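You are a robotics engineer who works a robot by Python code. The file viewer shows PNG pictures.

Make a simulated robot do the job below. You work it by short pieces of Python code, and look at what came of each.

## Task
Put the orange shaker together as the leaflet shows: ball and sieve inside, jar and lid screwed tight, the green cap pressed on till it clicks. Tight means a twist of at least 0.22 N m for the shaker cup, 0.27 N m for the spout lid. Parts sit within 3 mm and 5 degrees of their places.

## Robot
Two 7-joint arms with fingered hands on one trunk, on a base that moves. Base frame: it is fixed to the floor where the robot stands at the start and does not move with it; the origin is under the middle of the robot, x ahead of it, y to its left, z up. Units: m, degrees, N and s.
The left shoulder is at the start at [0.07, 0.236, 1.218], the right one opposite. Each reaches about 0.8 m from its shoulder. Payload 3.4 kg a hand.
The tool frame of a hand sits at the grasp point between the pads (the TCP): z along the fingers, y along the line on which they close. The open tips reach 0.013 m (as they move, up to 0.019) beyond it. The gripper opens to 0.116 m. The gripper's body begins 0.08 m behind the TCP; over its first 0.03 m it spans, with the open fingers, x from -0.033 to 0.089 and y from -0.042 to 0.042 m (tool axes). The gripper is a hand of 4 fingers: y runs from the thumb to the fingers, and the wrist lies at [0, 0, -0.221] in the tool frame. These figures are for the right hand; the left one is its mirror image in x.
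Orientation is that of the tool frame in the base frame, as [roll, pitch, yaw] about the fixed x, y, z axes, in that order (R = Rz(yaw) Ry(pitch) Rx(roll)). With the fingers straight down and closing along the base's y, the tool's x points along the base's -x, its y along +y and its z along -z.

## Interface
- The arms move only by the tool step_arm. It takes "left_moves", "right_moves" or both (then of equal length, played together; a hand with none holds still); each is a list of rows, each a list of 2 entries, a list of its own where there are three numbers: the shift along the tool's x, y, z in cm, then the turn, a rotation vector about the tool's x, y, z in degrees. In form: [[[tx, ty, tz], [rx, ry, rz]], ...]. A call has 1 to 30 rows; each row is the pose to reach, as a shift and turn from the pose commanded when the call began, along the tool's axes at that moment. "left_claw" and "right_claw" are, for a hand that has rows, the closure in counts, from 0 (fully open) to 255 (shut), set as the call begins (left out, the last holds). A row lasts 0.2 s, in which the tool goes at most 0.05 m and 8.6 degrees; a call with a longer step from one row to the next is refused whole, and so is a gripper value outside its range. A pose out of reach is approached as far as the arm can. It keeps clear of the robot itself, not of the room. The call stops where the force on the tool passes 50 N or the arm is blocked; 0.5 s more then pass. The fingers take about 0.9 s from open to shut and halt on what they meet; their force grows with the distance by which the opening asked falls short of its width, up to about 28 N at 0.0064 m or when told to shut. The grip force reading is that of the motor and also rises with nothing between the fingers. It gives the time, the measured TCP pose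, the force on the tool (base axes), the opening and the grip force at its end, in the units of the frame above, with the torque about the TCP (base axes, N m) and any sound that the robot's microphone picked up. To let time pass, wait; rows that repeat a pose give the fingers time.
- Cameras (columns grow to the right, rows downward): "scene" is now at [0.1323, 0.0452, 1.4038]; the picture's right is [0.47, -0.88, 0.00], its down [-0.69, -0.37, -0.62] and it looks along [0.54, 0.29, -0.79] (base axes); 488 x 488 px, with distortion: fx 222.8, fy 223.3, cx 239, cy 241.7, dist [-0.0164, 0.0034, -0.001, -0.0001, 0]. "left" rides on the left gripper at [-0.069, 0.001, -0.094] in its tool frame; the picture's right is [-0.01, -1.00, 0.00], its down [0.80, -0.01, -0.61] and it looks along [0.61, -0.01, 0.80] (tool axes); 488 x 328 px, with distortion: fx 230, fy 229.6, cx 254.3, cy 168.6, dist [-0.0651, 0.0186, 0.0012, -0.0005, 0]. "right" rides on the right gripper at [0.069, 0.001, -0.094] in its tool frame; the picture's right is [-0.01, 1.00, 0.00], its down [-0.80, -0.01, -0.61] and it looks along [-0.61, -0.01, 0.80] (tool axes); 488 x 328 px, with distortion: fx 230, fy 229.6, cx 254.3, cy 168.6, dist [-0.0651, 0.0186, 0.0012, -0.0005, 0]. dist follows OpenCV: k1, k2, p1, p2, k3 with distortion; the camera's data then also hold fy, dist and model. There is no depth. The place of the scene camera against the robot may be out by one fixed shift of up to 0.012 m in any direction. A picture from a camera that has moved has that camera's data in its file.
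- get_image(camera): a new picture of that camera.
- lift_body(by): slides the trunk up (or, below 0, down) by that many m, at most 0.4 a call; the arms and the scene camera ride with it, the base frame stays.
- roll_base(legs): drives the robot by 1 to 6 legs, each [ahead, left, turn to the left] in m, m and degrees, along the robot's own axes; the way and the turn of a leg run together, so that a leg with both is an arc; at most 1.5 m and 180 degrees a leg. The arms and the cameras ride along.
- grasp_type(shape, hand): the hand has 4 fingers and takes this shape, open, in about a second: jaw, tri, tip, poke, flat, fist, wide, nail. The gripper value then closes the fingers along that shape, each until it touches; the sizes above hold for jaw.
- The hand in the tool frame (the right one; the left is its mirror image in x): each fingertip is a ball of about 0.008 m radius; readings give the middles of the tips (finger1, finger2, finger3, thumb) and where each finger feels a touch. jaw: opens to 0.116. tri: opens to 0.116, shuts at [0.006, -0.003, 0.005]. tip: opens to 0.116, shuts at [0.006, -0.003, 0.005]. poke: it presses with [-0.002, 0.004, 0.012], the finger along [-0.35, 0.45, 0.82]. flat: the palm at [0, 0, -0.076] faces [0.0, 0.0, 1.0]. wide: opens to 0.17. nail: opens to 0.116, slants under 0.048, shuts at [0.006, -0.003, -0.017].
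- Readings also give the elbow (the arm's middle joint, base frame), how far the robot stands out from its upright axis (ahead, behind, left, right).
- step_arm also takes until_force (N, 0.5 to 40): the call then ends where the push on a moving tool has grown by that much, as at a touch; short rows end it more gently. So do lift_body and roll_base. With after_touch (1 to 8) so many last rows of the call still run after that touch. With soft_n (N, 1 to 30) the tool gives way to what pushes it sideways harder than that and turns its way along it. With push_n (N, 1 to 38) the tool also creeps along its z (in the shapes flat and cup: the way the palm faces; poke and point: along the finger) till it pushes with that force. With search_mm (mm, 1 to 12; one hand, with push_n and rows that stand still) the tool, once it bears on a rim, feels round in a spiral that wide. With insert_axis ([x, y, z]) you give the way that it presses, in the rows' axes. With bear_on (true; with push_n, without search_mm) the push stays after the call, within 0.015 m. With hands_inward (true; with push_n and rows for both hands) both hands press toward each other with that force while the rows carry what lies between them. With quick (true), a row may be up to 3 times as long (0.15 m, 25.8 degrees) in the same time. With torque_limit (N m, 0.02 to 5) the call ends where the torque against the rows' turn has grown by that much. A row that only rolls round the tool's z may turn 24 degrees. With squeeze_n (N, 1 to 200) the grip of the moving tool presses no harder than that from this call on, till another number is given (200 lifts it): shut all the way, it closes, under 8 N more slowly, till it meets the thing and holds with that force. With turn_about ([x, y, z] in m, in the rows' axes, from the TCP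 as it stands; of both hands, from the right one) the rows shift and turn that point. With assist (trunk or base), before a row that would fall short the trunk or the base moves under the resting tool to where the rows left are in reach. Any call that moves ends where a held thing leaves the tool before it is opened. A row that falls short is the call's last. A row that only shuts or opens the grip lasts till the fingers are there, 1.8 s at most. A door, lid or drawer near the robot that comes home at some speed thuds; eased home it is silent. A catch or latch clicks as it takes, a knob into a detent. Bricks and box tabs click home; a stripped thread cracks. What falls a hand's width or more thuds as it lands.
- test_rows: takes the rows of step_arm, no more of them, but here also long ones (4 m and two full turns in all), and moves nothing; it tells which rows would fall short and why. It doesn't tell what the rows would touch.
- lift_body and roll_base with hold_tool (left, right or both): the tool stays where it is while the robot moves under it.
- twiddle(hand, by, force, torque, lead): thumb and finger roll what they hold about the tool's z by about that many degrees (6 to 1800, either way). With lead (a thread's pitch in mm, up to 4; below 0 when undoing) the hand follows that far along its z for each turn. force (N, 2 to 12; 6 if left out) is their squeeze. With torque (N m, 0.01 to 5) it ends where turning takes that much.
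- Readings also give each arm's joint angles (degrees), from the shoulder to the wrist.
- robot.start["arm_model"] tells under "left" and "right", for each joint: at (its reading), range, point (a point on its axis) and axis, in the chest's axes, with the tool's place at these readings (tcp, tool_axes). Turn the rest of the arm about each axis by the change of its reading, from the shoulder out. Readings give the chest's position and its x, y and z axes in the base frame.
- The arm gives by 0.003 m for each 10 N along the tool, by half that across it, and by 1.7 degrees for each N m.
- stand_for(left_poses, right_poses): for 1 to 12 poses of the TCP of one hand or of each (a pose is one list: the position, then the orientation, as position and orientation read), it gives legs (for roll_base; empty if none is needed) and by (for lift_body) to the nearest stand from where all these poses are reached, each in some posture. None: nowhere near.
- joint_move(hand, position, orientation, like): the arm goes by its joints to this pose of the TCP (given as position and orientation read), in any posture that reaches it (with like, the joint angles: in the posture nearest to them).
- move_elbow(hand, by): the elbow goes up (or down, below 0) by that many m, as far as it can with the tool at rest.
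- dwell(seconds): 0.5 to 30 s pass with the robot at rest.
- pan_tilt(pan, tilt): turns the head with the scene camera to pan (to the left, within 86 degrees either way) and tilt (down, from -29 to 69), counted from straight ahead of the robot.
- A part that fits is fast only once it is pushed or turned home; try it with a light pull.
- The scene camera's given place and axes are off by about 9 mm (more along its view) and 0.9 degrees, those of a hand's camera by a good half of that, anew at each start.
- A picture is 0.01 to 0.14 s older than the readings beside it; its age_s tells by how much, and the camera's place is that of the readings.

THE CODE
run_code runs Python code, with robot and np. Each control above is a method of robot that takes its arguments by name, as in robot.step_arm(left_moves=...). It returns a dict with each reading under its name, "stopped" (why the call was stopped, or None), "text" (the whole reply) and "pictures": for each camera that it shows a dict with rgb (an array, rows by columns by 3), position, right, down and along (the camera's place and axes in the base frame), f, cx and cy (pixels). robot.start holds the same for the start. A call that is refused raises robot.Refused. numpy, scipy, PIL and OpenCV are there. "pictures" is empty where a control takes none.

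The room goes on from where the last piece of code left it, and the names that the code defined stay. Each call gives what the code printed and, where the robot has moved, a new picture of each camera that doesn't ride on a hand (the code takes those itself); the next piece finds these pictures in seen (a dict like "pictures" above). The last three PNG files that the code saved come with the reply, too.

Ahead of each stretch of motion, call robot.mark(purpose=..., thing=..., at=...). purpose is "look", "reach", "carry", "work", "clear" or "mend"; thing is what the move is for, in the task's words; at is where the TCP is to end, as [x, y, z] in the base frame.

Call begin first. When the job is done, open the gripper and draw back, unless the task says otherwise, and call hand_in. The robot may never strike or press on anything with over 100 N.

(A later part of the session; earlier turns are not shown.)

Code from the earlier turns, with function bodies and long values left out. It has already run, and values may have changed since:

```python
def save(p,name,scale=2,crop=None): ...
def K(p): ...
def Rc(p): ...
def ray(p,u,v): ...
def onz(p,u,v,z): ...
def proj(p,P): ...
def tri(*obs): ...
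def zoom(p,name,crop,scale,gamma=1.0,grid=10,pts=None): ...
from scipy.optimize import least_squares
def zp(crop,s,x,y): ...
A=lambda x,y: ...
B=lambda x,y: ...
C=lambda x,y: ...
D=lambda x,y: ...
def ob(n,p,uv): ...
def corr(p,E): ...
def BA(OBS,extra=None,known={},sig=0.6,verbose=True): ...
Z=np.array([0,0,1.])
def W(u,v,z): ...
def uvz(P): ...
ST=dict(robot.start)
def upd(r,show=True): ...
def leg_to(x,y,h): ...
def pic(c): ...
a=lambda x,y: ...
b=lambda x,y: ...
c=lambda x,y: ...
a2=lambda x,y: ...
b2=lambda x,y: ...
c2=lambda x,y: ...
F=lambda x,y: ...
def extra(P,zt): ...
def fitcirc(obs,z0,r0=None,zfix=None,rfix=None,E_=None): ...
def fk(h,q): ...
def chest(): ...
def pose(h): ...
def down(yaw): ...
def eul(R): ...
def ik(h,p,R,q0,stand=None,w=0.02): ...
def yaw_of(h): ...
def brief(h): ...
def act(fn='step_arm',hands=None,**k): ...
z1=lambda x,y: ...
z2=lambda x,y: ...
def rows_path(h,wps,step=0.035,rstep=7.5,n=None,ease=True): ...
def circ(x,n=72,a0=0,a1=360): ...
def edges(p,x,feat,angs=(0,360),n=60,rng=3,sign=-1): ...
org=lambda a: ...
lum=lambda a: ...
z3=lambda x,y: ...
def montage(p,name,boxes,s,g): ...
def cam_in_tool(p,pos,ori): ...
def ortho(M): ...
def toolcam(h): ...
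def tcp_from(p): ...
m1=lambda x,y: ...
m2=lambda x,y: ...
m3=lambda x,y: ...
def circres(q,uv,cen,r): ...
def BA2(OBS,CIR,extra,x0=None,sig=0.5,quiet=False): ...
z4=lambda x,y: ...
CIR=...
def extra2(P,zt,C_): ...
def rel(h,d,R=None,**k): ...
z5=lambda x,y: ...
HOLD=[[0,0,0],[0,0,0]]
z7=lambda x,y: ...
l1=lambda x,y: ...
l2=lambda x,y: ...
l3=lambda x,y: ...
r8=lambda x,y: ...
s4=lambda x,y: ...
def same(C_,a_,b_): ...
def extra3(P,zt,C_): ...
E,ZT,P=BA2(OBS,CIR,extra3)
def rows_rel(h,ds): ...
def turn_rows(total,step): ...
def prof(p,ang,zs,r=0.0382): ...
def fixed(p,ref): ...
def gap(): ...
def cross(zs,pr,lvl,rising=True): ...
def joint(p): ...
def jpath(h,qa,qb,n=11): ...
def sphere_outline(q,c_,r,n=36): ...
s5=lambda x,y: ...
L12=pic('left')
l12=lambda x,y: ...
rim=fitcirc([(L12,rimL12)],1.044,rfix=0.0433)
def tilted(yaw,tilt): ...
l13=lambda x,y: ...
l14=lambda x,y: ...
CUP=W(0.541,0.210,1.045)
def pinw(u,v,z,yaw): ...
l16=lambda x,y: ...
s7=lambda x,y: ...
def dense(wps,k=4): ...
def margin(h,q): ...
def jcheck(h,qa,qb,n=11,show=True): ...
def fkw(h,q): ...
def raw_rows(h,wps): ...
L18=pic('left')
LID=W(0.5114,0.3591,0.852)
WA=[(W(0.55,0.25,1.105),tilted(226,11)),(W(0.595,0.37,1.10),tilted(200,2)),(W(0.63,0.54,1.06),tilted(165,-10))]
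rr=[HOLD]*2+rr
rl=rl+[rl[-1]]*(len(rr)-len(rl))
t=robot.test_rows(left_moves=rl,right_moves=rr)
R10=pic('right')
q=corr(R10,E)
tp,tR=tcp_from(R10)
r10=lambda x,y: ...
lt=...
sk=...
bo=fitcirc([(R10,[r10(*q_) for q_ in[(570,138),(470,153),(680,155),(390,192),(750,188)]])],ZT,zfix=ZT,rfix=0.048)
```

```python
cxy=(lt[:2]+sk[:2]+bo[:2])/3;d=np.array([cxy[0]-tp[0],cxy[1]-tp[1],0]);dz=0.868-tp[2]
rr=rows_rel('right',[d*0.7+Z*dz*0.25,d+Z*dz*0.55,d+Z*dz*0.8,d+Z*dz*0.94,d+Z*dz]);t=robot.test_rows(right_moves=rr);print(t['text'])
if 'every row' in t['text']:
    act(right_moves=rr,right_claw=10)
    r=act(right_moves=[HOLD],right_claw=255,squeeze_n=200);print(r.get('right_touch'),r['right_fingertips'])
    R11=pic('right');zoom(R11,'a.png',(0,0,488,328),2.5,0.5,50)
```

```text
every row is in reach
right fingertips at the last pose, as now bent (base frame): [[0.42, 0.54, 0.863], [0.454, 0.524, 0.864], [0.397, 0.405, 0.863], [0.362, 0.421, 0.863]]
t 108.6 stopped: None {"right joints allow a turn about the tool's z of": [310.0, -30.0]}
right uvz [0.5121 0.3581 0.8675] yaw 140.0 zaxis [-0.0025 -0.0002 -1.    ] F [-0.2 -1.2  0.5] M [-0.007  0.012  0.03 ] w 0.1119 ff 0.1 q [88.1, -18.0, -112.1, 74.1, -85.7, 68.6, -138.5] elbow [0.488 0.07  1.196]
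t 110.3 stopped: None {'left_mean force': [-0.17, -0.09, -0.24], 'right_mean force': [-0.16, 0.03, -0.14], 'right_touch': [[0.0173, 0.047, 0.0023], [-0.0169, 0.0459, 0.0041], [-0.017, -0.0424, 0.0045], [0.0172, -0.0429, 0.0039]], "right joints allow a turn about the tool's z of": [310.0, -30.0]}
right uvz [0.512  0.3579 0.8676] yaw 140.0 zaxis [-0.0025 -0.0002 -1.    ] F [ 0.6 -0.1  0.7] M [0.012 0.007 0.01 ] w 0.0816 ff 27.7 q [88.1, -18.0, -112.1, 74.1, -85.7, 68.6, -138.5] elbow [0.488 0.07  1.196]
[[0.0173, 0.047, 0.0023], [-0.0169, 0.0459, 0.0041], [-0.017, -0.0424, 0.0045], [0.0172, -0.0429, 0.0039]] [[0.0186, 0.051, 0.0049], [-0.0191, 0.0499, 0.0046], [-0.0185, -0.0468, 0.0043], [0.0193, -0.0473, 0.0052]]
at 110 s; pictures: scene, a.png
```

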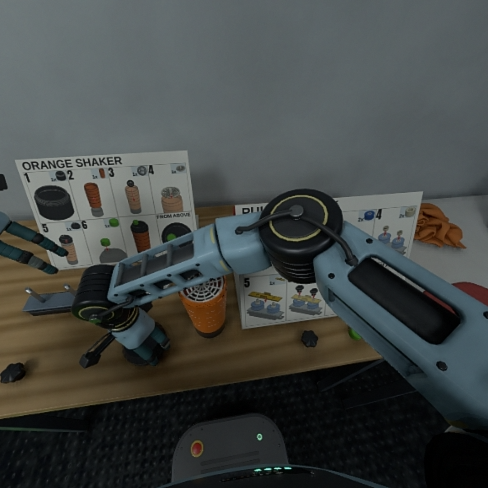

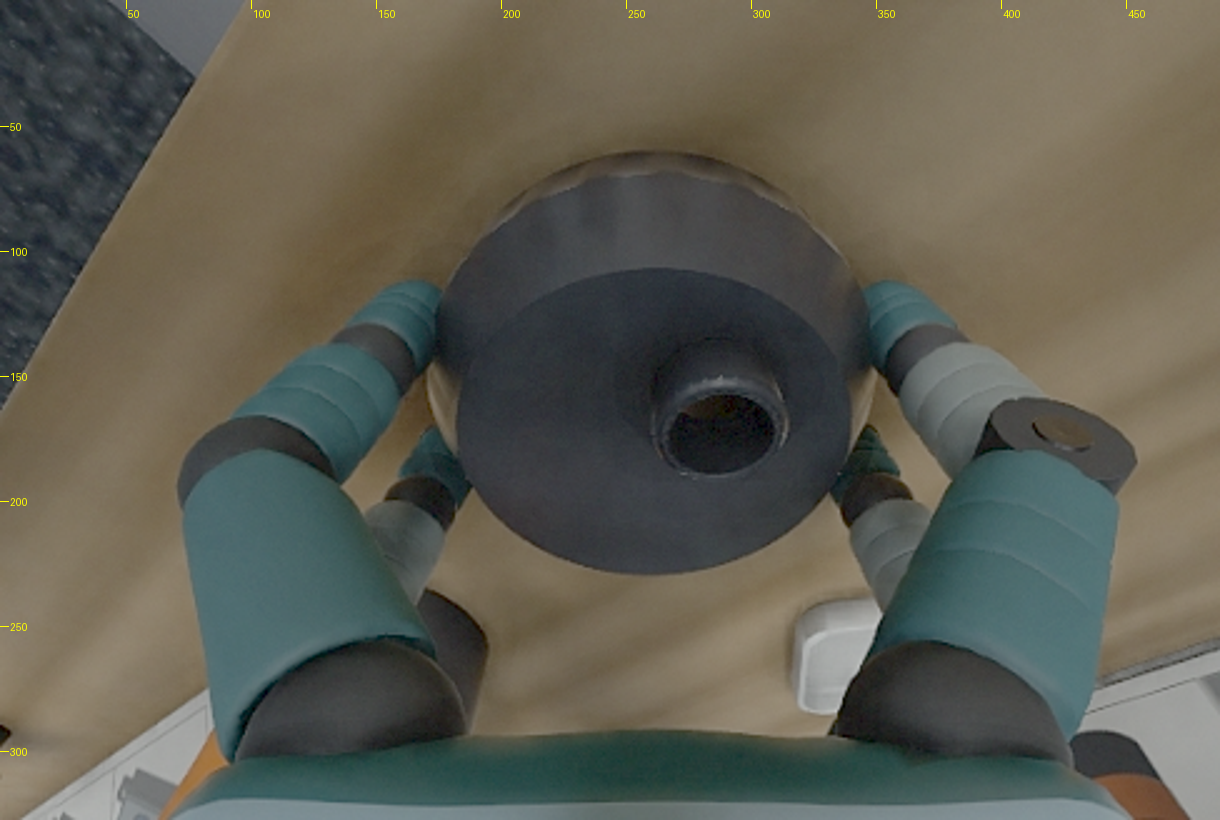

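```python
RH=tilted(125,-79);HOLDP=W(0.541,0.210,0.923)-RH.apply([0,0,0.005]);PRE=HOLDP-RH.apply([0,0,0.085])
qa=np.array(ST['left_joint angles']);qb,e,pts=ik('left',PRE,RH,[69,80,-131,138,-98,-30,-129]);print(qb.round(0),e)
WB=[]
for t_,dz in((0.25,0.01),(0.5,0.03),(0.75,0.03)):
    p_,R_=fkw('left',qa+(qb-qa)*t_);WB.append((p_+Z*dz,R_));print(uvz(WB[-1][0]))
WB.append((PRE,RH))
rl=rows_path('left',WB,step=0.03)
pr=uvz(pose('right')[0])
rr=rows_path('right',[(W(pr[0],pr[1],0.92),down(140)),(W(0.514,0.35,1.05),down(140)),(W(0.528,0.285,1.10),down(140)),(W(0.541,0.21,1.095),down(140))],step=0.033)
print(len(rl),len(rr))
rl2=[HOLD]*8+rl;rr2=rr+[rr[-1]]*(len(rl2)-len(rr))
t=robot.test_rows(left_moves=rl2,right_moves=rr2);print(len(rl2),t['text'])
full=rows_path('left',WB+[(HOLDP,RH)],step=0.03);print(robot.test_rows(left_moves=full)['text'])
```

```text
[  68.   77. -131.  137.  -95.  -32. -132.] 4.366156524848368e-08
[0.6326 0.4534 0.9814]
[0.5968 0.3688 0.947 ]
[0.5411 0.3051 0.9398]
13 11
21 every row is in reach
left fingertips at the last pose, as now bent (base frame): [[0.457, 0.439, 0.958], [0.451, 0.444, 0.921], [0.365, 0.344, 0.921], [0.371, 0.339, 0.958]]
right fingertips at the last pose, as now bent (base frame): [[0.477, 0.39, 1.091], [0.511, 0.373, 1.091], [0.468, 0.286, 1.09], [0.434, 0.302, 1.09]]
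left hand would fall short: row 10, 11, 12, 13, 14, 15, 16, 17, 18 (row 10: the arm would meet the other arm; short by 0.027 m and 6.0 degrees; the last pose is in reach with the trunk moved by 0.05 m; with assist the robot looks for a place from which the rows are in reach)
left fingertips at the last pose, as now bent (base frame): [[0.52, 0.384, 0.942], [0.514, 0.39, 0.905], [0.428, 0.29, 0.905], [0.434, 0.284, 0.942]]
at 110 s; pictures: scene
```

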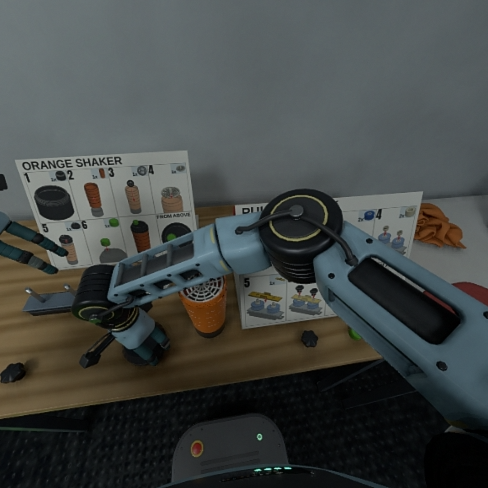

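```python
robot.mark(purpose='carry',thing='spout lid',at=W(0.541,0.21,1.055).tolist())
r=act(left_moves=rl2,right_moves=rr2);print(r.get('right_touch'),r['right_fingertips'])
L19=pic('left');R12=pic('right')
q=corr(L19,E);zoom(L19,'a.png',(0,0,488,328),2.5,0.7,50,list(proj(q,circ([*CUP,0.0433],36)))+list(proj(q,circ([*CUP[:2],ZT,0.0373],36))))
zoom(R12,'b.png',(0,0,488,328),2.5,0.6,50)
print(robot.test_rows(left_moves=rows_path('left',[(HOLDP,RH)],step=0.02))['text'])
```

```text
t 115.6 stopped: None {'right_touch': [[0.0174, 0.0471, 0.003], [-0.0166, 0.0462, 0.003], [-0.0172, -0.0424, 0.0044], [0.0172, -0.043, 0.0037]], "left joints allow a turn about the tool's z of": [90.0, -300.0], "right joints allow a turn about the tool's z of": [360.0, -30.0]}
left uvz [0.4935 0.2828 0.9411] yaw 125.1 zaxis [ 0.5609 -0.8072 -0.1839] F [ 0.1  0.6 -0.4] M [-0.005 -0.061  0.03 ] w 0.1151 ff 0.0 q [-33.9, 67.2, -23.0, 136.9, -148.8, -8.1, -90.4] elbow [0.195 0.683 1.106]
right uvz [0.5395 0.2096 1.0969] yaw 140.0 zaxis [-0.0009 -0.0038 -1.    ] F [-0.4  0.3  0.4] M [ 0.017 -0.015  0.   ] w 0.0805 ff 28.2 q [110.6, 17.0, -91.6, 103.6, -69.8, 90.0, -143.9] elbow [ 0.489 -0.094  1.306]
[[0.0174, 0.0471, 0.003], [-0.0166, 0.0462, 0.003], [-0.0172, -0.0424, 0.0044], [0.0172, -0.043, 0.0037]] [[0.0186, 0.051, 0.0049], [-0.0191, 0.0499, 0.0046], [-0.0185, -0.0468, 0.0043], [0.0185, -0.0472, 0.0035]]
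every row is in reach
left fingertips at the last pose, as now bent (base frame): [[0.517, 0.383, 0.941], [0.512, 0.388, 0.904], [0.425, 0.289, 0.903], [0.431, 0.283, 0.94]]
at 116 s; pictures: scene, a.png, b.png
```

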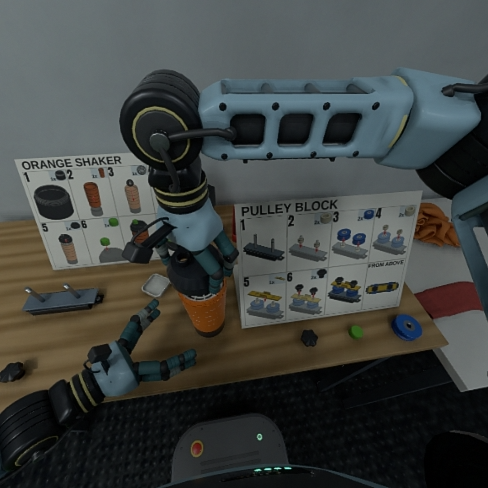

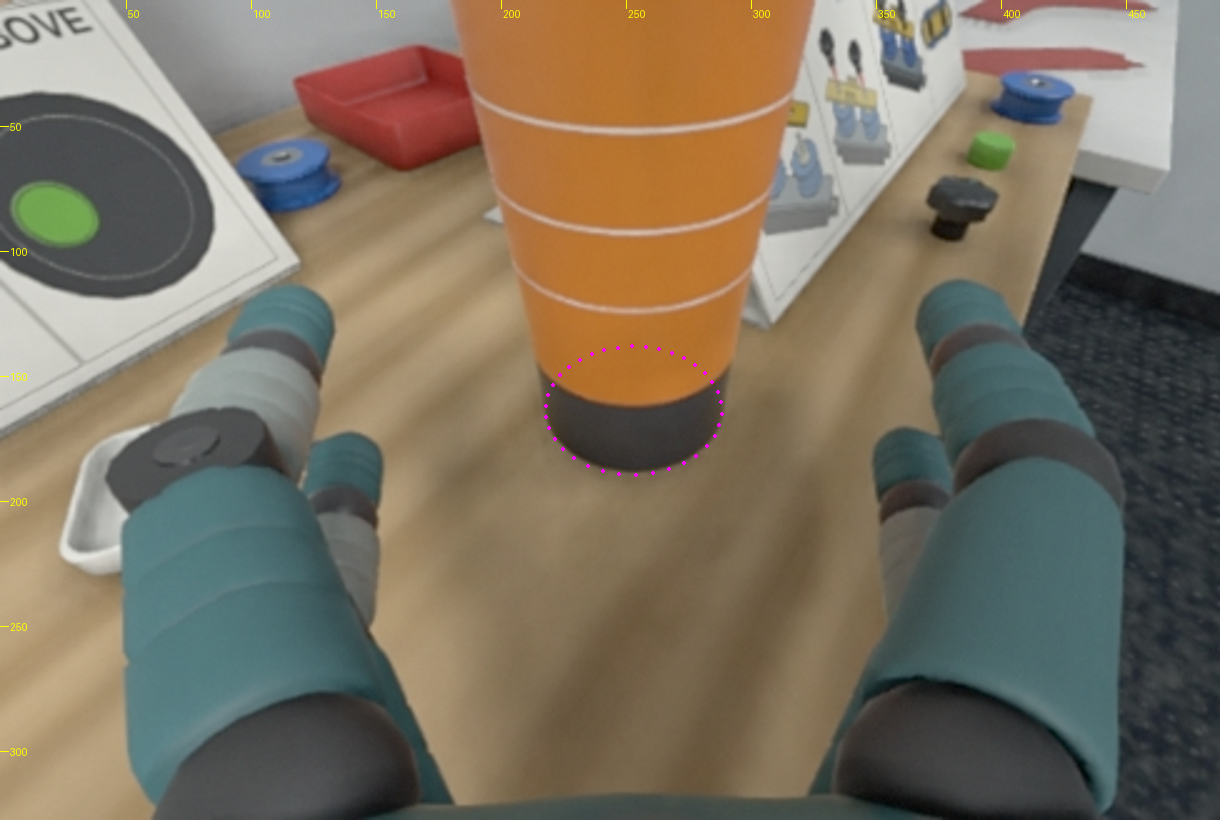

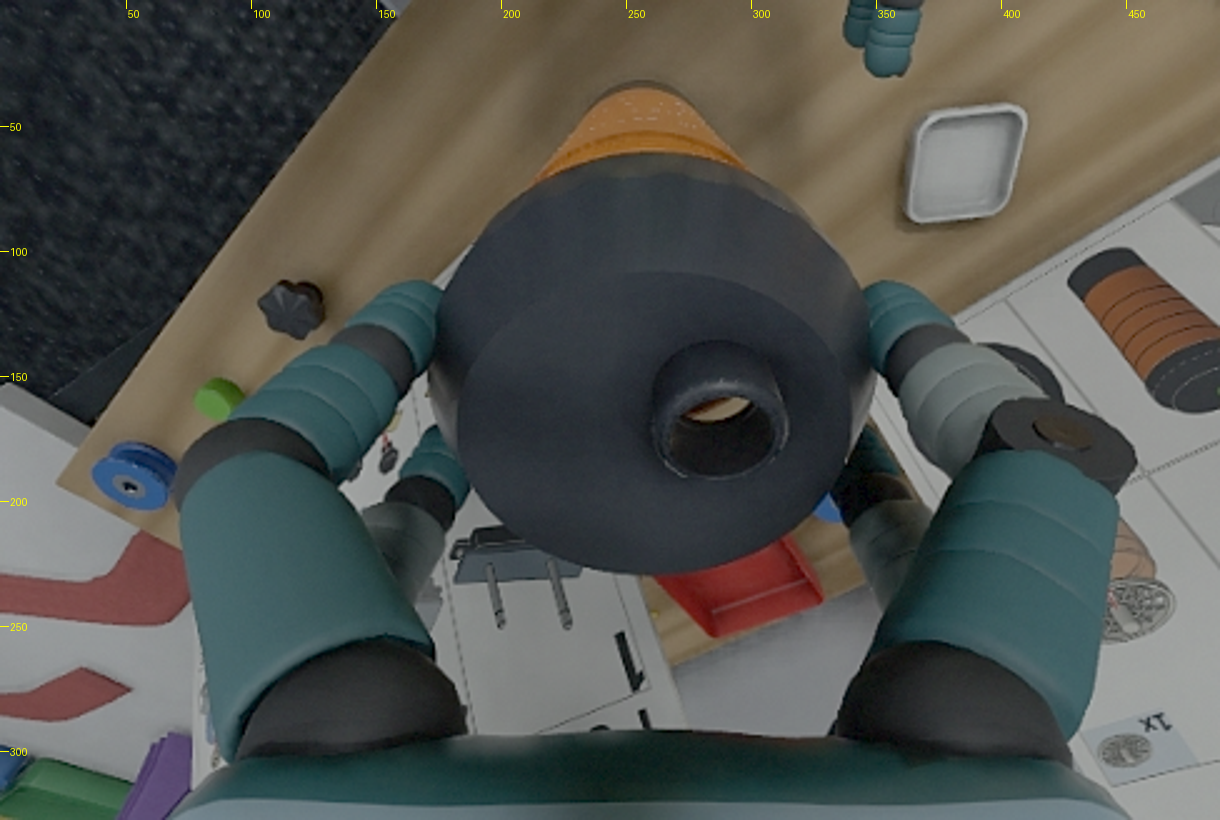

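```python
jb=fitcirc([(L19,[D(*q_) for q_ in[(549,425),(570,452),(600,466),(635,471),(672,465),(702,447),(721,420)]])],ZT,zfix=ZT,rfix=0.0373)
cb=fitcirc([(L19,[D(*q_) for q_ in[(540,362),(560,386),(595,401),(635,406),(675,400),(712,382),(732,356)]])],0.890,zfix=0.8895,rfix=0.0389)
tp,tR=tcp_from(L19);print(uvz(tp),uvz(pose('left')[0]))
cxy=(jb[:2]+cb[:2])/2;cxy=(cxy*2+CUP[:2])/3
tgt=np.array([*cxy,0.923])-RH.apply([0,0,0.005]);dd=tgt-(0.5*tp+0.5*pose('left')[0]);print('move in tool',tR.inv().apply(dd))
act(left_moves=rel('left',dd,RH,step=0.018),left_claw=20)
L20=pic('left');zoom(L20,'a.png',(0,0,488,328),2.5,0.7,50)
```

```text
c [0.4742 0.3351 0.8522] uvz [0.5419 0.2085 0.8522] r 0.0373 rms px 0.23 sd [0.0003 0.0003 9.     9.    ]
c [0.4751 0.3341 0.8895] uvz [0.5425 0.2074 0.8895] r 0.0389 rms px 0.4 sd [0.0003 0.0003 9.     9.    ]
[0.4931 0.2825 0.942 ] [0.4935 0.2828 0.9411]
move in tool [ 0.0019 -0.0022  0.0853]
t 118.2 stopped: None {'right_touch': [[0.0168, 0.0471, 0.0027], [-0.0163, 0.046, 0.0025], [-0.0169, -0.0424, 0.0054], [0.0169, -0.0426, 0.0034]], "left joints allow a turn about the tool's z of": [90.0, -260.0]}
left uvz [0.5378 0.2124 0.9223] yaw 124.8 zaxis [ 0.5658 -0.8018 -0.1925] F [ 0.   0.2 -0.1] M [-0.002 -0.01   0.02 ] w 0.106 ff 0.0 q [-11.1, 47.4, -40.5, 127.6, -140.9, 6.5, -104.4] elbow [0.223 0.622 1.017]
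at 118 s; pictures: scene, a.png
```

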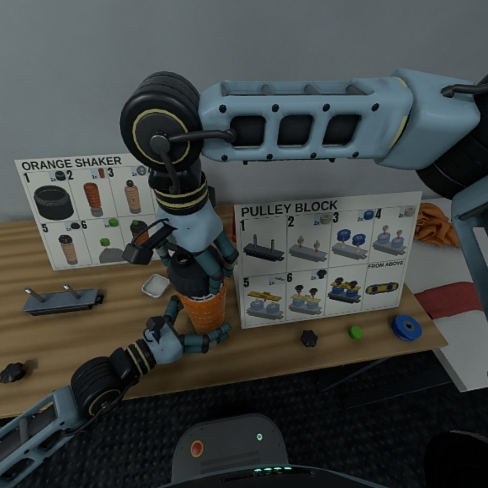

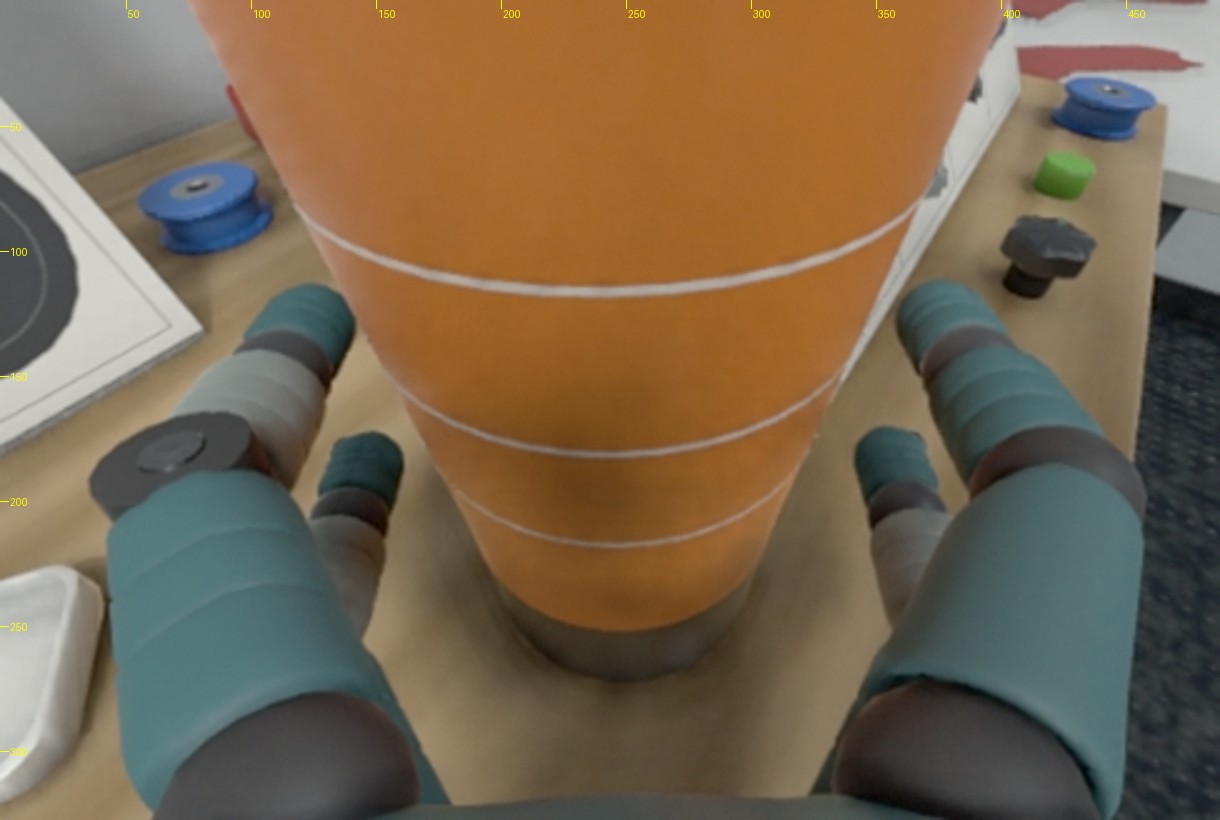

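```python
r=act(left_moves=[[[0,0.17,0],[0,0,0]]]*2,left_claw=255,squeeze_n=200);print(r.get('left_touch'),r['left_fingertips'])
R13=pic('right');S9=pic('scene')
zoom(R13,'a.png',(160,10,360,240),5.5,0.6,10);zoom(S9,'b.png',(155,230,245,345),10,0.55,10)
```

```text
t 119.3 stopped: None {'right_touch': [[0.0167, 0.0471, 0.0029], [-0.0175, 0.0463, 0.0031], [-0.0168, -0.0416, 0.0049], [0.0164, -0.0427, 0.0042]], "left joints allow a turn about the tool's z of": [90.0, -260.0]}
left uvz [0.539  0.2126 0.9242] yaw 124.6 zaxis [ 0.5672 -0.8007 -0.1925] F [0.2 0.3 1. ] M [ 0.005  0.019 -0.02 ] w 0.0789 ff 0.1 q [-10.5, 47.8, -40.7, 127.4, -140.5, 6.3, -104.2] elbow [0.226 0.622 1.018]
None [[-0.0185, 0.05, 0.0052], [0.0187, 0.0482, 0.0046], [0.0191, -0.0503, 0.0047], [-0.0188, -0.0462, 0.0041]]
at 119 s; pictures: scene, a.png, b.png
```

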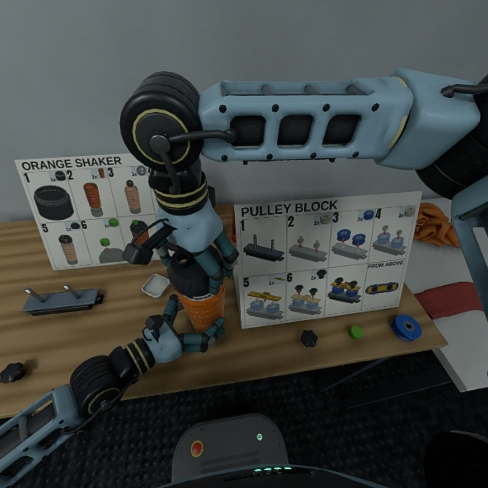

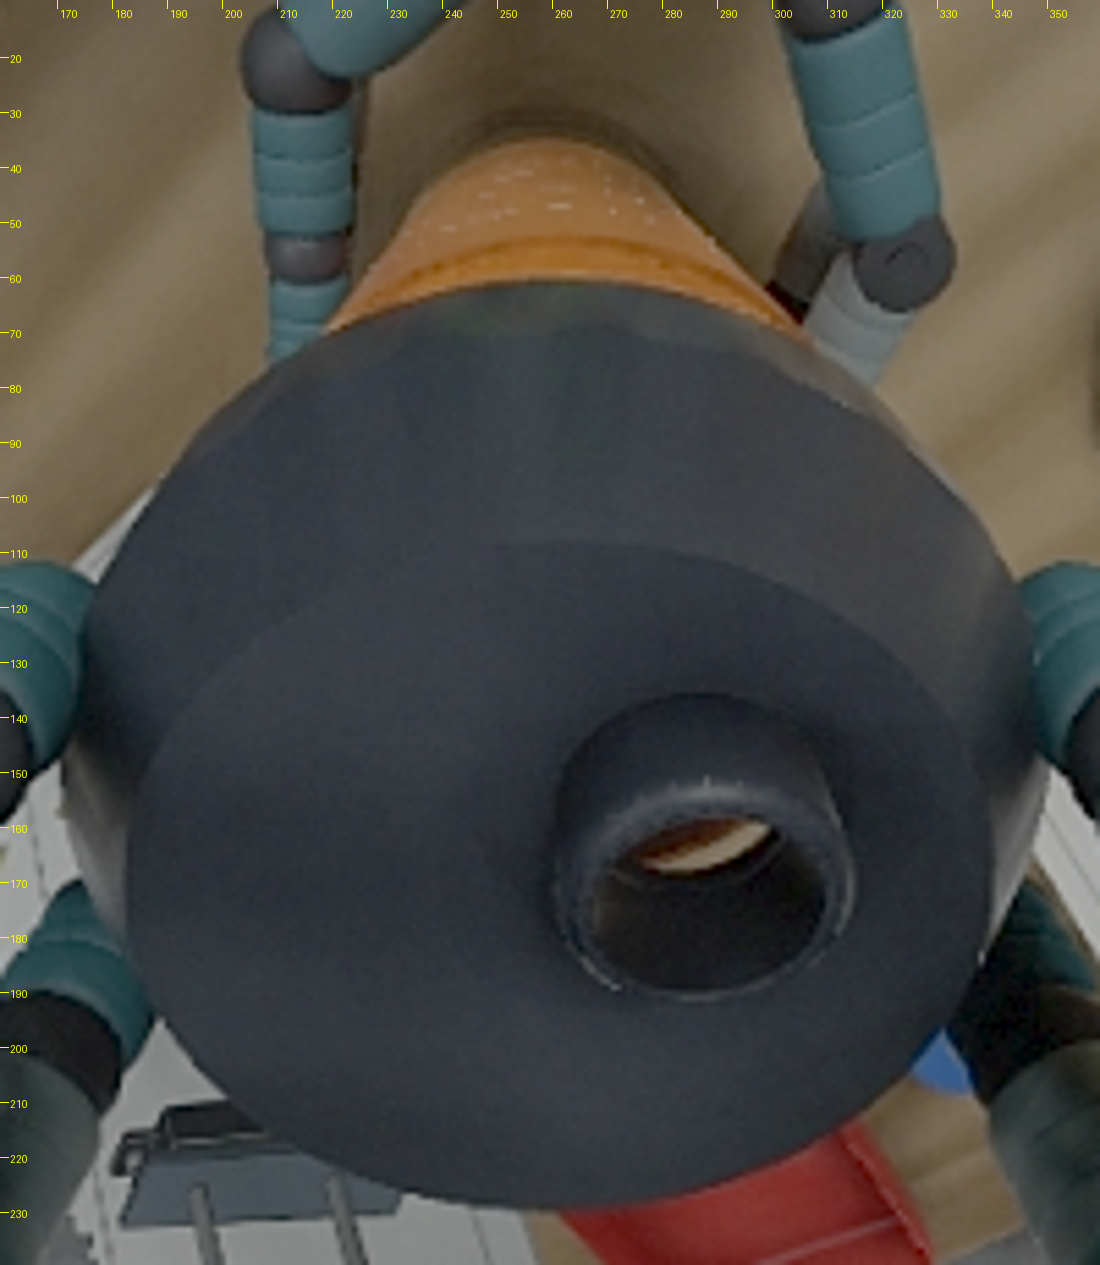

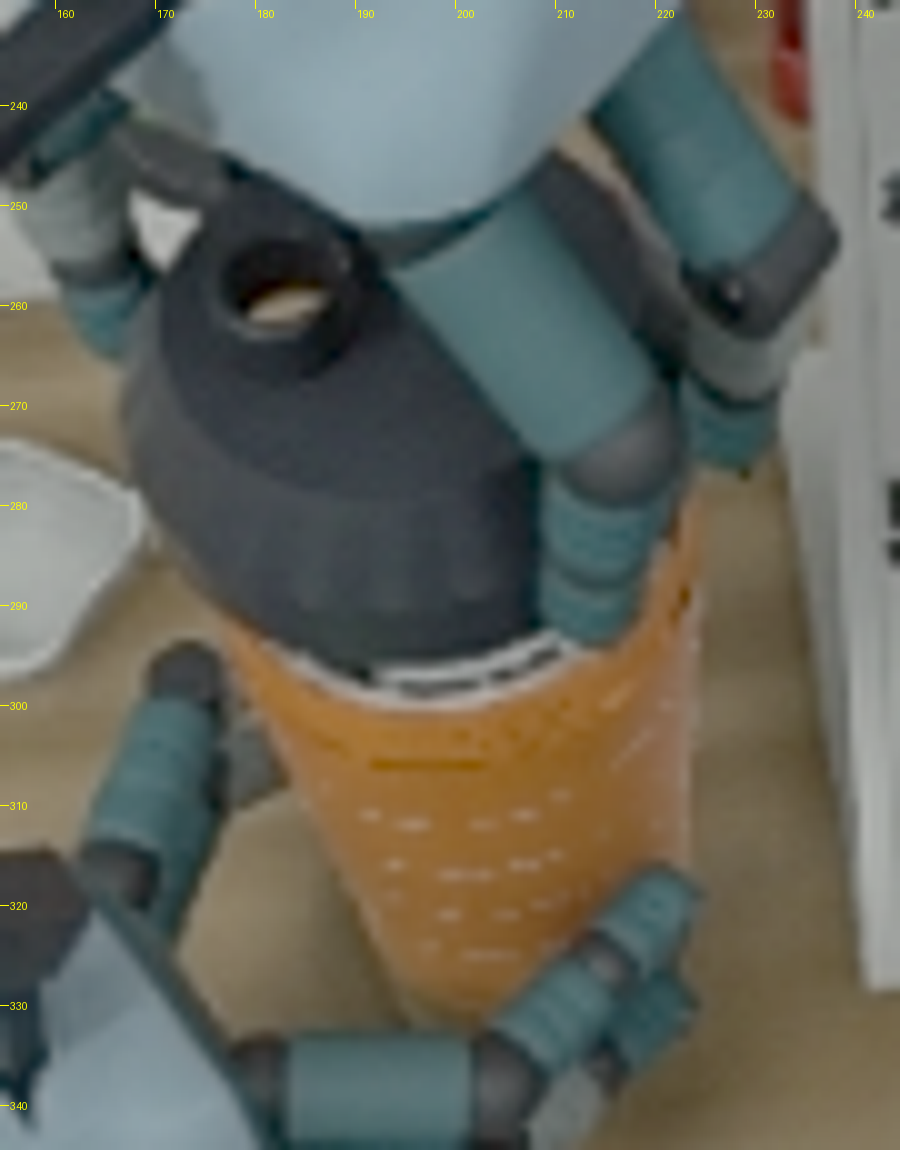

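```python
r=act('dwell',hands=['left','right'],seconds=0.5);print(r.get('left_touch'),r['left_fingertips'],r['right_fingertips'])
R13=pic('right');S9=pic('scene');L21=pic('left')
zoom(R13,'a.png',(195,20,325,90),9,0.6,10);zoom(S9,'b.png',(155,250,245,345),11,0.55,10);zoom(L21,'c.png',(0,0,488,328),2,0.7,50)
```

```text
t 119.8 stopped: None {'left_mean force': [0.21, 0.4, -0.05], 'left_touch': [[-0.0187, 0.0403, 0.0028], None, [0.0173, -0.038, 0.0045], [-0.0186, -0.0398, 0.0052]], 'right_mean force': [0.16, -0.27, -0.8], 'right_touch': [[0.0171, 0.047, 0.0027], [-0.017, 0.0461, 0.0033], [-0.0168, -0.0418, 0.0049], [0.0175, -0.0437, 0.0038]]}
left uvz [0.5393 0.2127 0.9241] yaw 124.6 zaxis [ 0.563  -0.8038 -0.1925] F [-0.2  0.   0.4] M [-0.041  0.     0.03 ] w 0.0766 ff 4.0 q [-10.5, 47.8, -40.7, 127.4, -140.4, 6.3, -104.2] elbow [0.226 0.622 1.018]
right uvz [0.5394 0.2093 1.0961] yaw 140.0 zaxis [-0.0009 -0.0038 -1.    ] F [ 0.2  1.2 -0.2] M [-0.036  0.02  -0.01 ] w 0.0807 ff 28.6 q [110.6, 17.1, -91.7, 103.8, -69.9, 89.8, -143.8] elbow [ 0.492 -0.093  1.306]
[[-0.0187, 0.0403, 0.0028], None, [0.0173, -0.038, 0.0045], [-0.0186, -0.0398, 0.0052]] [[-0.0189, 0.0471, 0.0055], [0.0189, 0.0469, 0.005], [0.0192, -0.0442, 0.0047], [-0.0189, -0.0485, 0.0042]] [[0.0186, 0.051, 0.0049], [-0.0191, 0.0499, 0.0046], [-0.0185, -0.0468, 0.0043], [0.0191, -0.0465, 0.005]]
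at 120 s; pictures: scene, a.png, b.png, c.png
```

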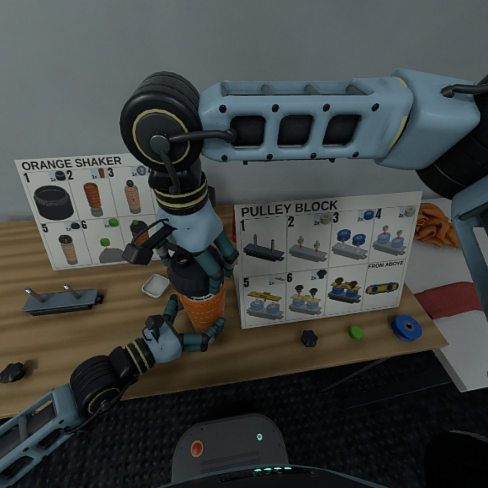

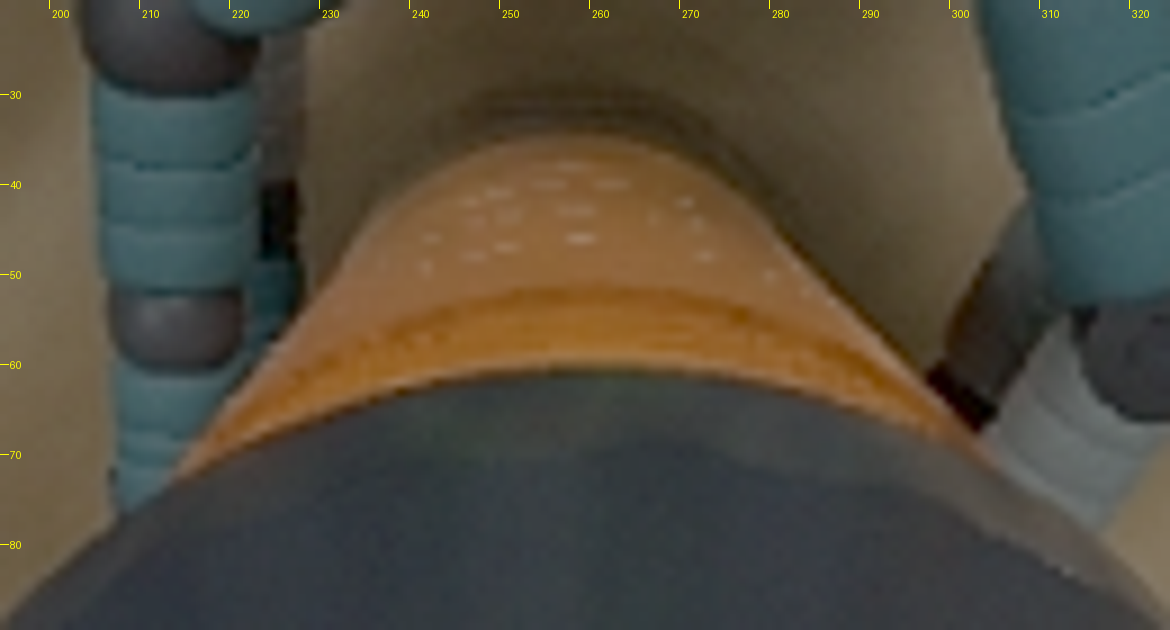

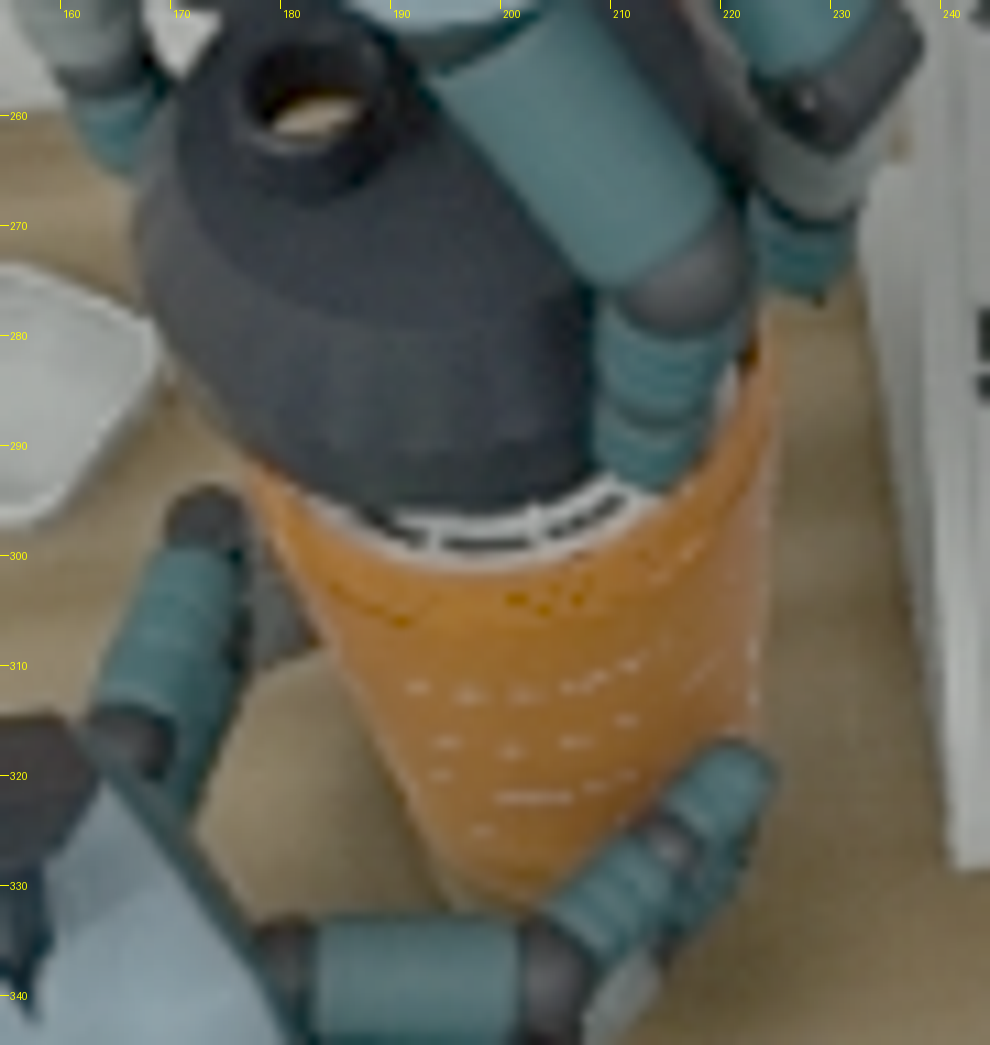

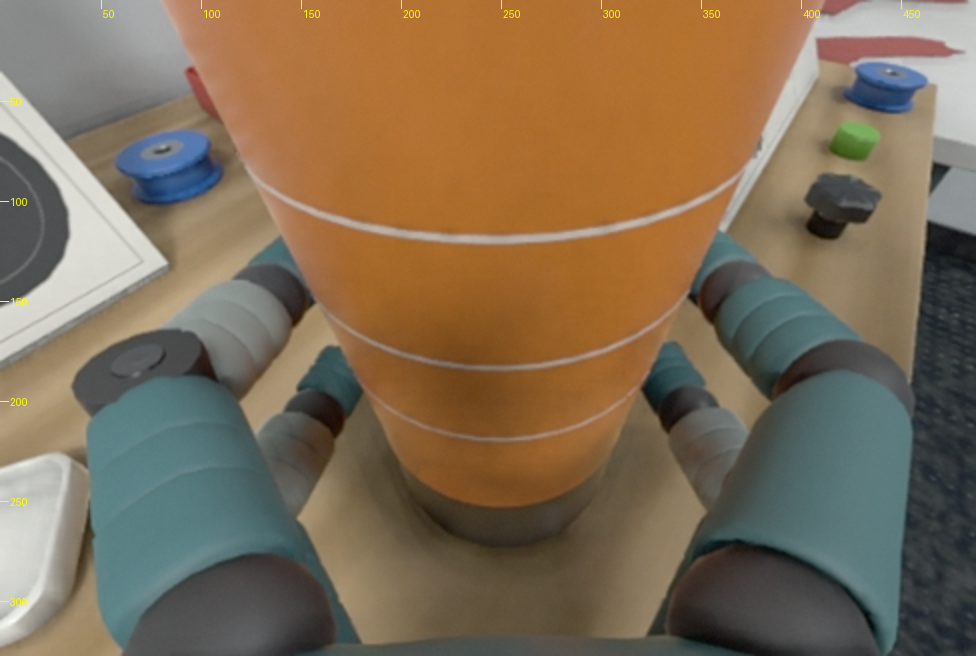

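```python
r=act(left_moves=[HOLD],left_claw=255,squeeze_n=200);print(r.get('left_touch'),r['left_fingertips'])
R13=pic('right');S9=pic('scene');L21=pic('left')
zoom(R13,'a.png',(195,20,325,90),9,0.6,10);zoom(S9,'b.png',(155,250,245,345),11,0.55,10)
```

```text
t 120.7 stopped: None {'left_mean force': [-0.22, -0.39, 0.07], 'left_touch': [[-0.0191, 0.0411, 0.0036], [0.0179, 0.0393, 0.0042], [0.018, -0.0372, 0.0052], [-0.0184, -0.0405, 0.0035]], 'right_mean force': [-0.01, -0.32, -0.44], 'right_touch': [[0.0168, 0.0465, 0.0027], [-0.0172, 0.0458, 0.002], [-0.0174, -0.0419, 0.0048], [0.0165, -0.0436, 0.0044]], "left joints allow a turn about the tool's z of": [90.0, -260.0]}
left uvz [0.5391 0.2126 0.924 ] yaw 124.6 zaxis [ 0.5642 -0.8025 -0.1942] F [-0.5 -0.3  0.2] M [ 0.019 -0.005 -0.01 ] w 0.0706 ff 28.1 q [-10.5, 47.8, -40.7, 127.4, -140.5, 6.4, -104.2] elbow [0.222 0.624 1.02 ]
[[-0.0191, 0.0411, 0.0036], [0.0179, 0.0393, 0.0042], [0.018, -0.0372, 0.0052], [-0.0184, -0.0405, 0.0035]] [[-0.0185, 0.0451, 0.0052], [0.0185, 0.0438, 0.0052], [0.0183, -0.0418, 0.0043], [-0.0189, -0.0443, 0.0038]]
at 121 s; pictures: scene, a.png, b.png
```

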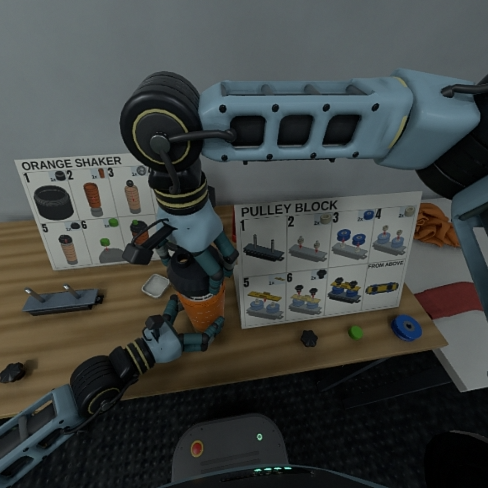

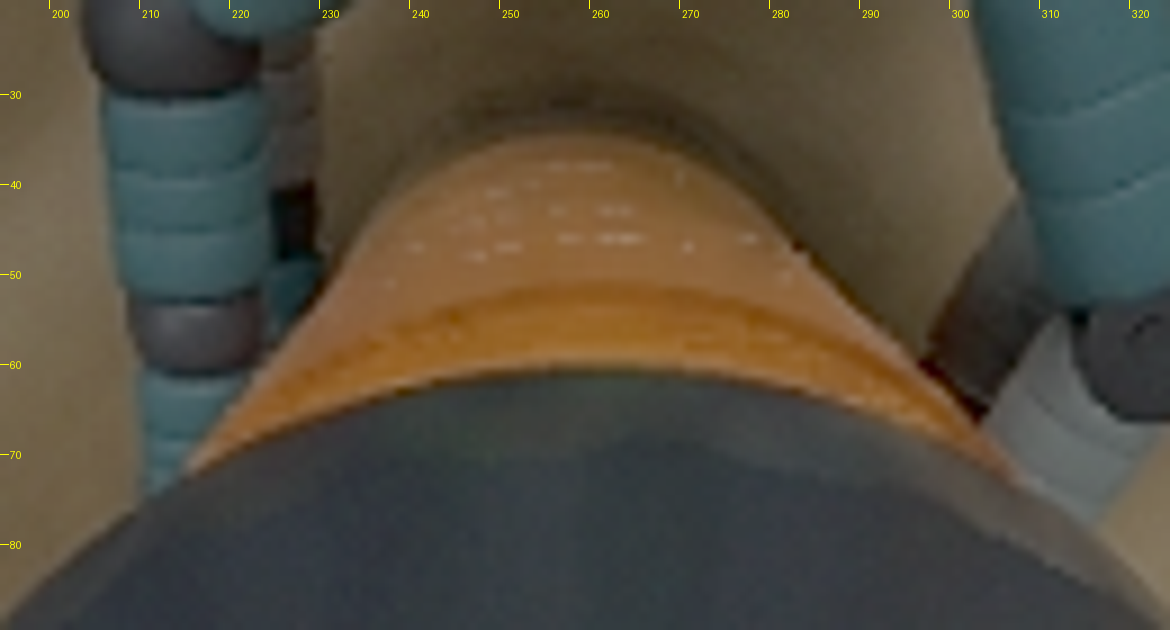

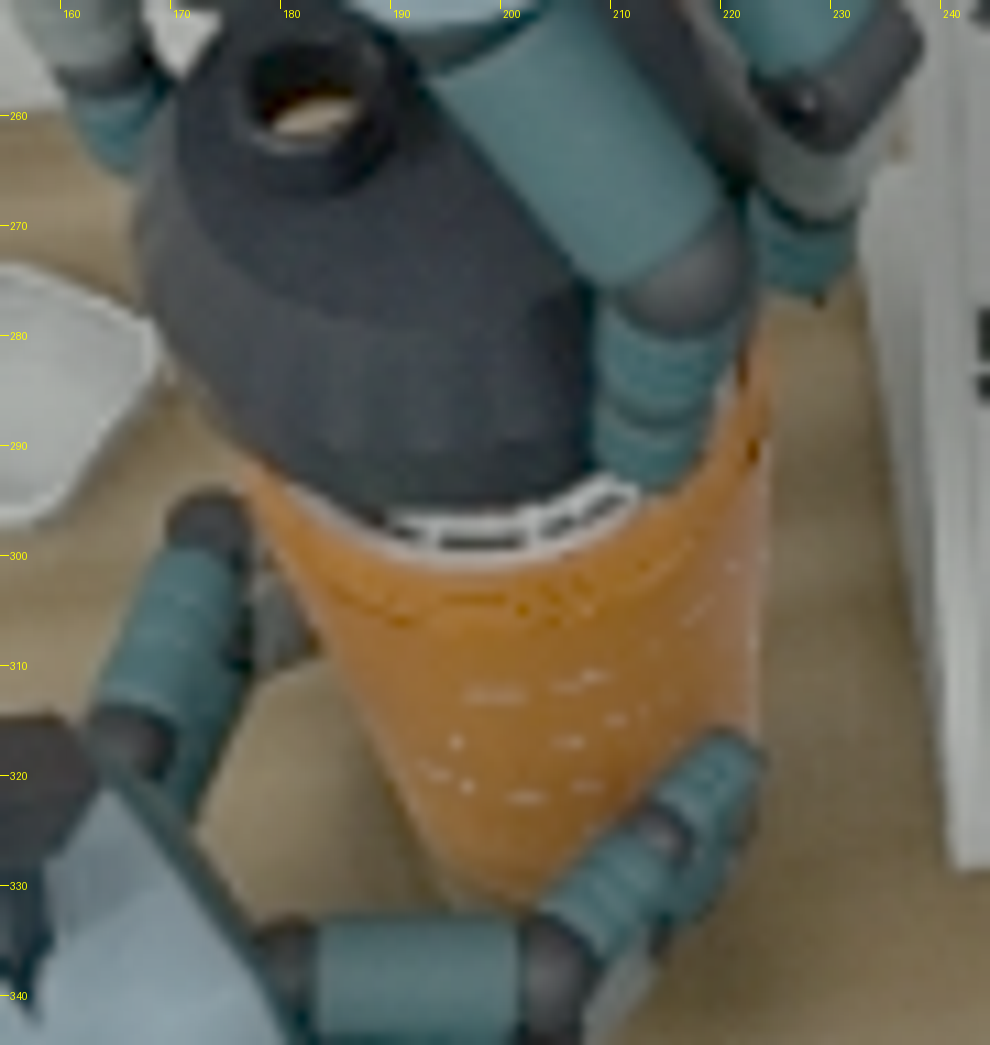

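```python
def fit_rz(p,uvs,cxy,z0,r0):
    q=corr(p,E);s=least_squares(lambda x:[circres(q,uv,np.array([*cxy,x[0]]),x[1]) for uv in uvs],[z0,r0],x_scale=.01);print('z,r',s.x,'rms',np.sqrt(np.mean(s.fun**2)).round(2));return s.x
shz,shr=fit_rz(L12,[l12(*q_) for q_ in[(560,101),(400,130),(720,130),(290,210),(835,212),(900,300),(925,370)]],rim[:2],1.034,0.045)
r13=lambda x,y:zp((195,20),9,x,y);r13b=lambda x,y:zp((160,10),5.5,x,y);s9=lambda x,y:zp((155,250),11,x,y)
sh=fitcirc([(R13,[r13(*q_) for q_ in[(595,283),(480,293),(390,322),(300,370),(710,293),(800,322),(880,363)]])],shz,zfix=shz,rfix=shr)
ltop=fitcirc([(R13,[r13b(*q_) for q_ in[(125,890),(160,1015),(260,1115),(400,1185),(560,1209),(720,1188),(860,1115),(960,1010),(993,880),(560,540),(740,563),(880,645),(190,700)]])],1.114,rfix=0.0381)
lb=fitcirc([(R13,[r13(*q_) for q_ in[(610,369),(450,385),(300,427),(170,487),(770,385),(900,420)]])],1.081,zfix=ltop[2]-0.0331,rfix=0.048)
tp,tR=tcp_from(R13);print('tcp',uvz(tp),'lid in tool',tR.inv().apply(ltop[:3]-tp),tR.inv().apply(lb[:3]-tp))
print('cup-lid',uvz(sh[:3]-ltop[:3]),uvz(sh[:3]-lb[:3]))
a1=fitcirc([(S9,[s9(*q_) for q_ in[(285,505),(350,550),(420,568),(480,570),(560,552),(640,510),(705,450)]])],1.045,zfix=1.045,rfix=0.0412)
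a2_=fitcirc([(S9,[s9(*q_) for q_ in[(200,405),(255,462),(330,503),(400,517),(480,512),(560,492),(590,478)]])],1.081,zfix=ltop[2]-0.0331,rfix=0.048)
print('scene cup-lid',uvz(a1[:3]-a2_[:3]))
```

```text
z,r [1.0284 0.0461] rms 0.37
c [0.4749 0.3364 1.0284] uvz [0.5429 0.2097 1.0284] r 0.0461 rms px 0.1 sd [0.0002 0.0004 9.     9.    ]
c [0.4713 0.3371 1.1156] uvz [0.5396 0.2112 1.1156] r 0.0381 rms px 0.46 sd [0.0002 0.0001 0.0002 9.    ]
c [0.4712 0.3373 1.0825] uvz [0.5396 0.2114 1.0825] r 0.048 rms px 0.23 sd [0.0002 0.0004 9.     9.    ]
tcp [0.5385 0.2093 1.0987] lid in tool [ 0.0004  0.0021 -0.0169] [0.0006 0.0024 0.0162]
cup-lid [ 0.0033 -0.0015 -0.0871] [ 0.0033 -0.0018 -0.054 ]
c [0.4712 0.338  1.045 ] uvz [0.5397 0.2121 1.045 ] r 0.0412 rms px 0.22 sd [0.0004 0.0007 9.     9.    ]
c [0.4682 0.3355 1.0825] uvz [0.5362 0.2104 1.0825] r 0.048 rms px 0.27 sd [0.0004 0.0008 9.     9.    ]
scene cup-lid [ 0.0035  0.0017 -0.0375]
at 121 s; pictures: none, as the robot has not moved
```

```python
d=W(0.003,-0.0008,0);z_before=pose('right')[0][2]
ds=[d*0.5-Z*0.006,d*0.9-Z*0.013,d-Z*0.02,d-Z*0.026,d-Z*0.031]+[d-Z*z for z in np.arange(0.033,0.0551,0.0015)]
r=act(right_moves=rows_rel('right',ds),until_force=3,hands=['right','left'])
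print('down',z_before-pose('right')[0][2],r.get('right_touch'))
R14=pic('right');S10=pic('scene')
zoom(R14,'a.png',(160,10,360,240),4.5,0.6,10);zoom(S10,'b.png',(155,250,245,345),10,0.55,10)
```

```text
t 124.2 stopped: stopped in row 14 (right hand): the force on the tool changed by as much as was asked; the commanded pose now lies on the row's line, as far along as the tool got {'left_touch': [[-0.0188, 0.041, 0.0038], [0.0188, 0.039, 0.0038], [0.0178, -0.0372, 0.0054], [-0.0183, -0.0396, 0.004]], 'right_touch': [[0.0167, 0.047, 0.0025], [-0.0171, 0.045, 0.0032], [-0.0167, -0.0413, 0.0051], [0.0171, -0.0427, 0.0038]], "right joints allow a turn about the tool's z of": [360.0, -30.0], 'stopped in row 14 (right hand)': "the force on the tool changed by as much as was asked; the commanded pose now lies on the row's line, as far along as the tool got"}
right uvz [0.5419 0.2094 1.0541] yaw 140.0 zaxis [-0.0022 -0.0027 -1.    ] F [-0.3 -0.2 -1.2] M [0.02  0.036 0.04 ] w 0.0806 ff 28.0 q [106.7, 17.2, -95.0, 105.3, -74.6, 86.1, -143.3] elbow [ 0.495 -0.092  1.292]
left uvz [0.5394 0.2126 0.9241] yaw 125.8 zaxis [ 0.5639 -0.8027 -0.1942] F [ 0.8 -0.2  2.1] M [0.02  0.036 0.02 ] w 0.0709 ff 28.3 q [-10.5, 47.7, -40.6, 127.5, -140.4, 6.7, -104.0] elbow [0.225 0.623 1.017]
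down 0.04200000000000004 [[0.0167, 0.047, 0.0025], [-0.0171, 0.045, 0.0032], [-0.0167, -0.0413, 0.0051], [0.0171, -0.0427, 0.0038]]
at 124 s; pictures: scene, a.png, b.png
```

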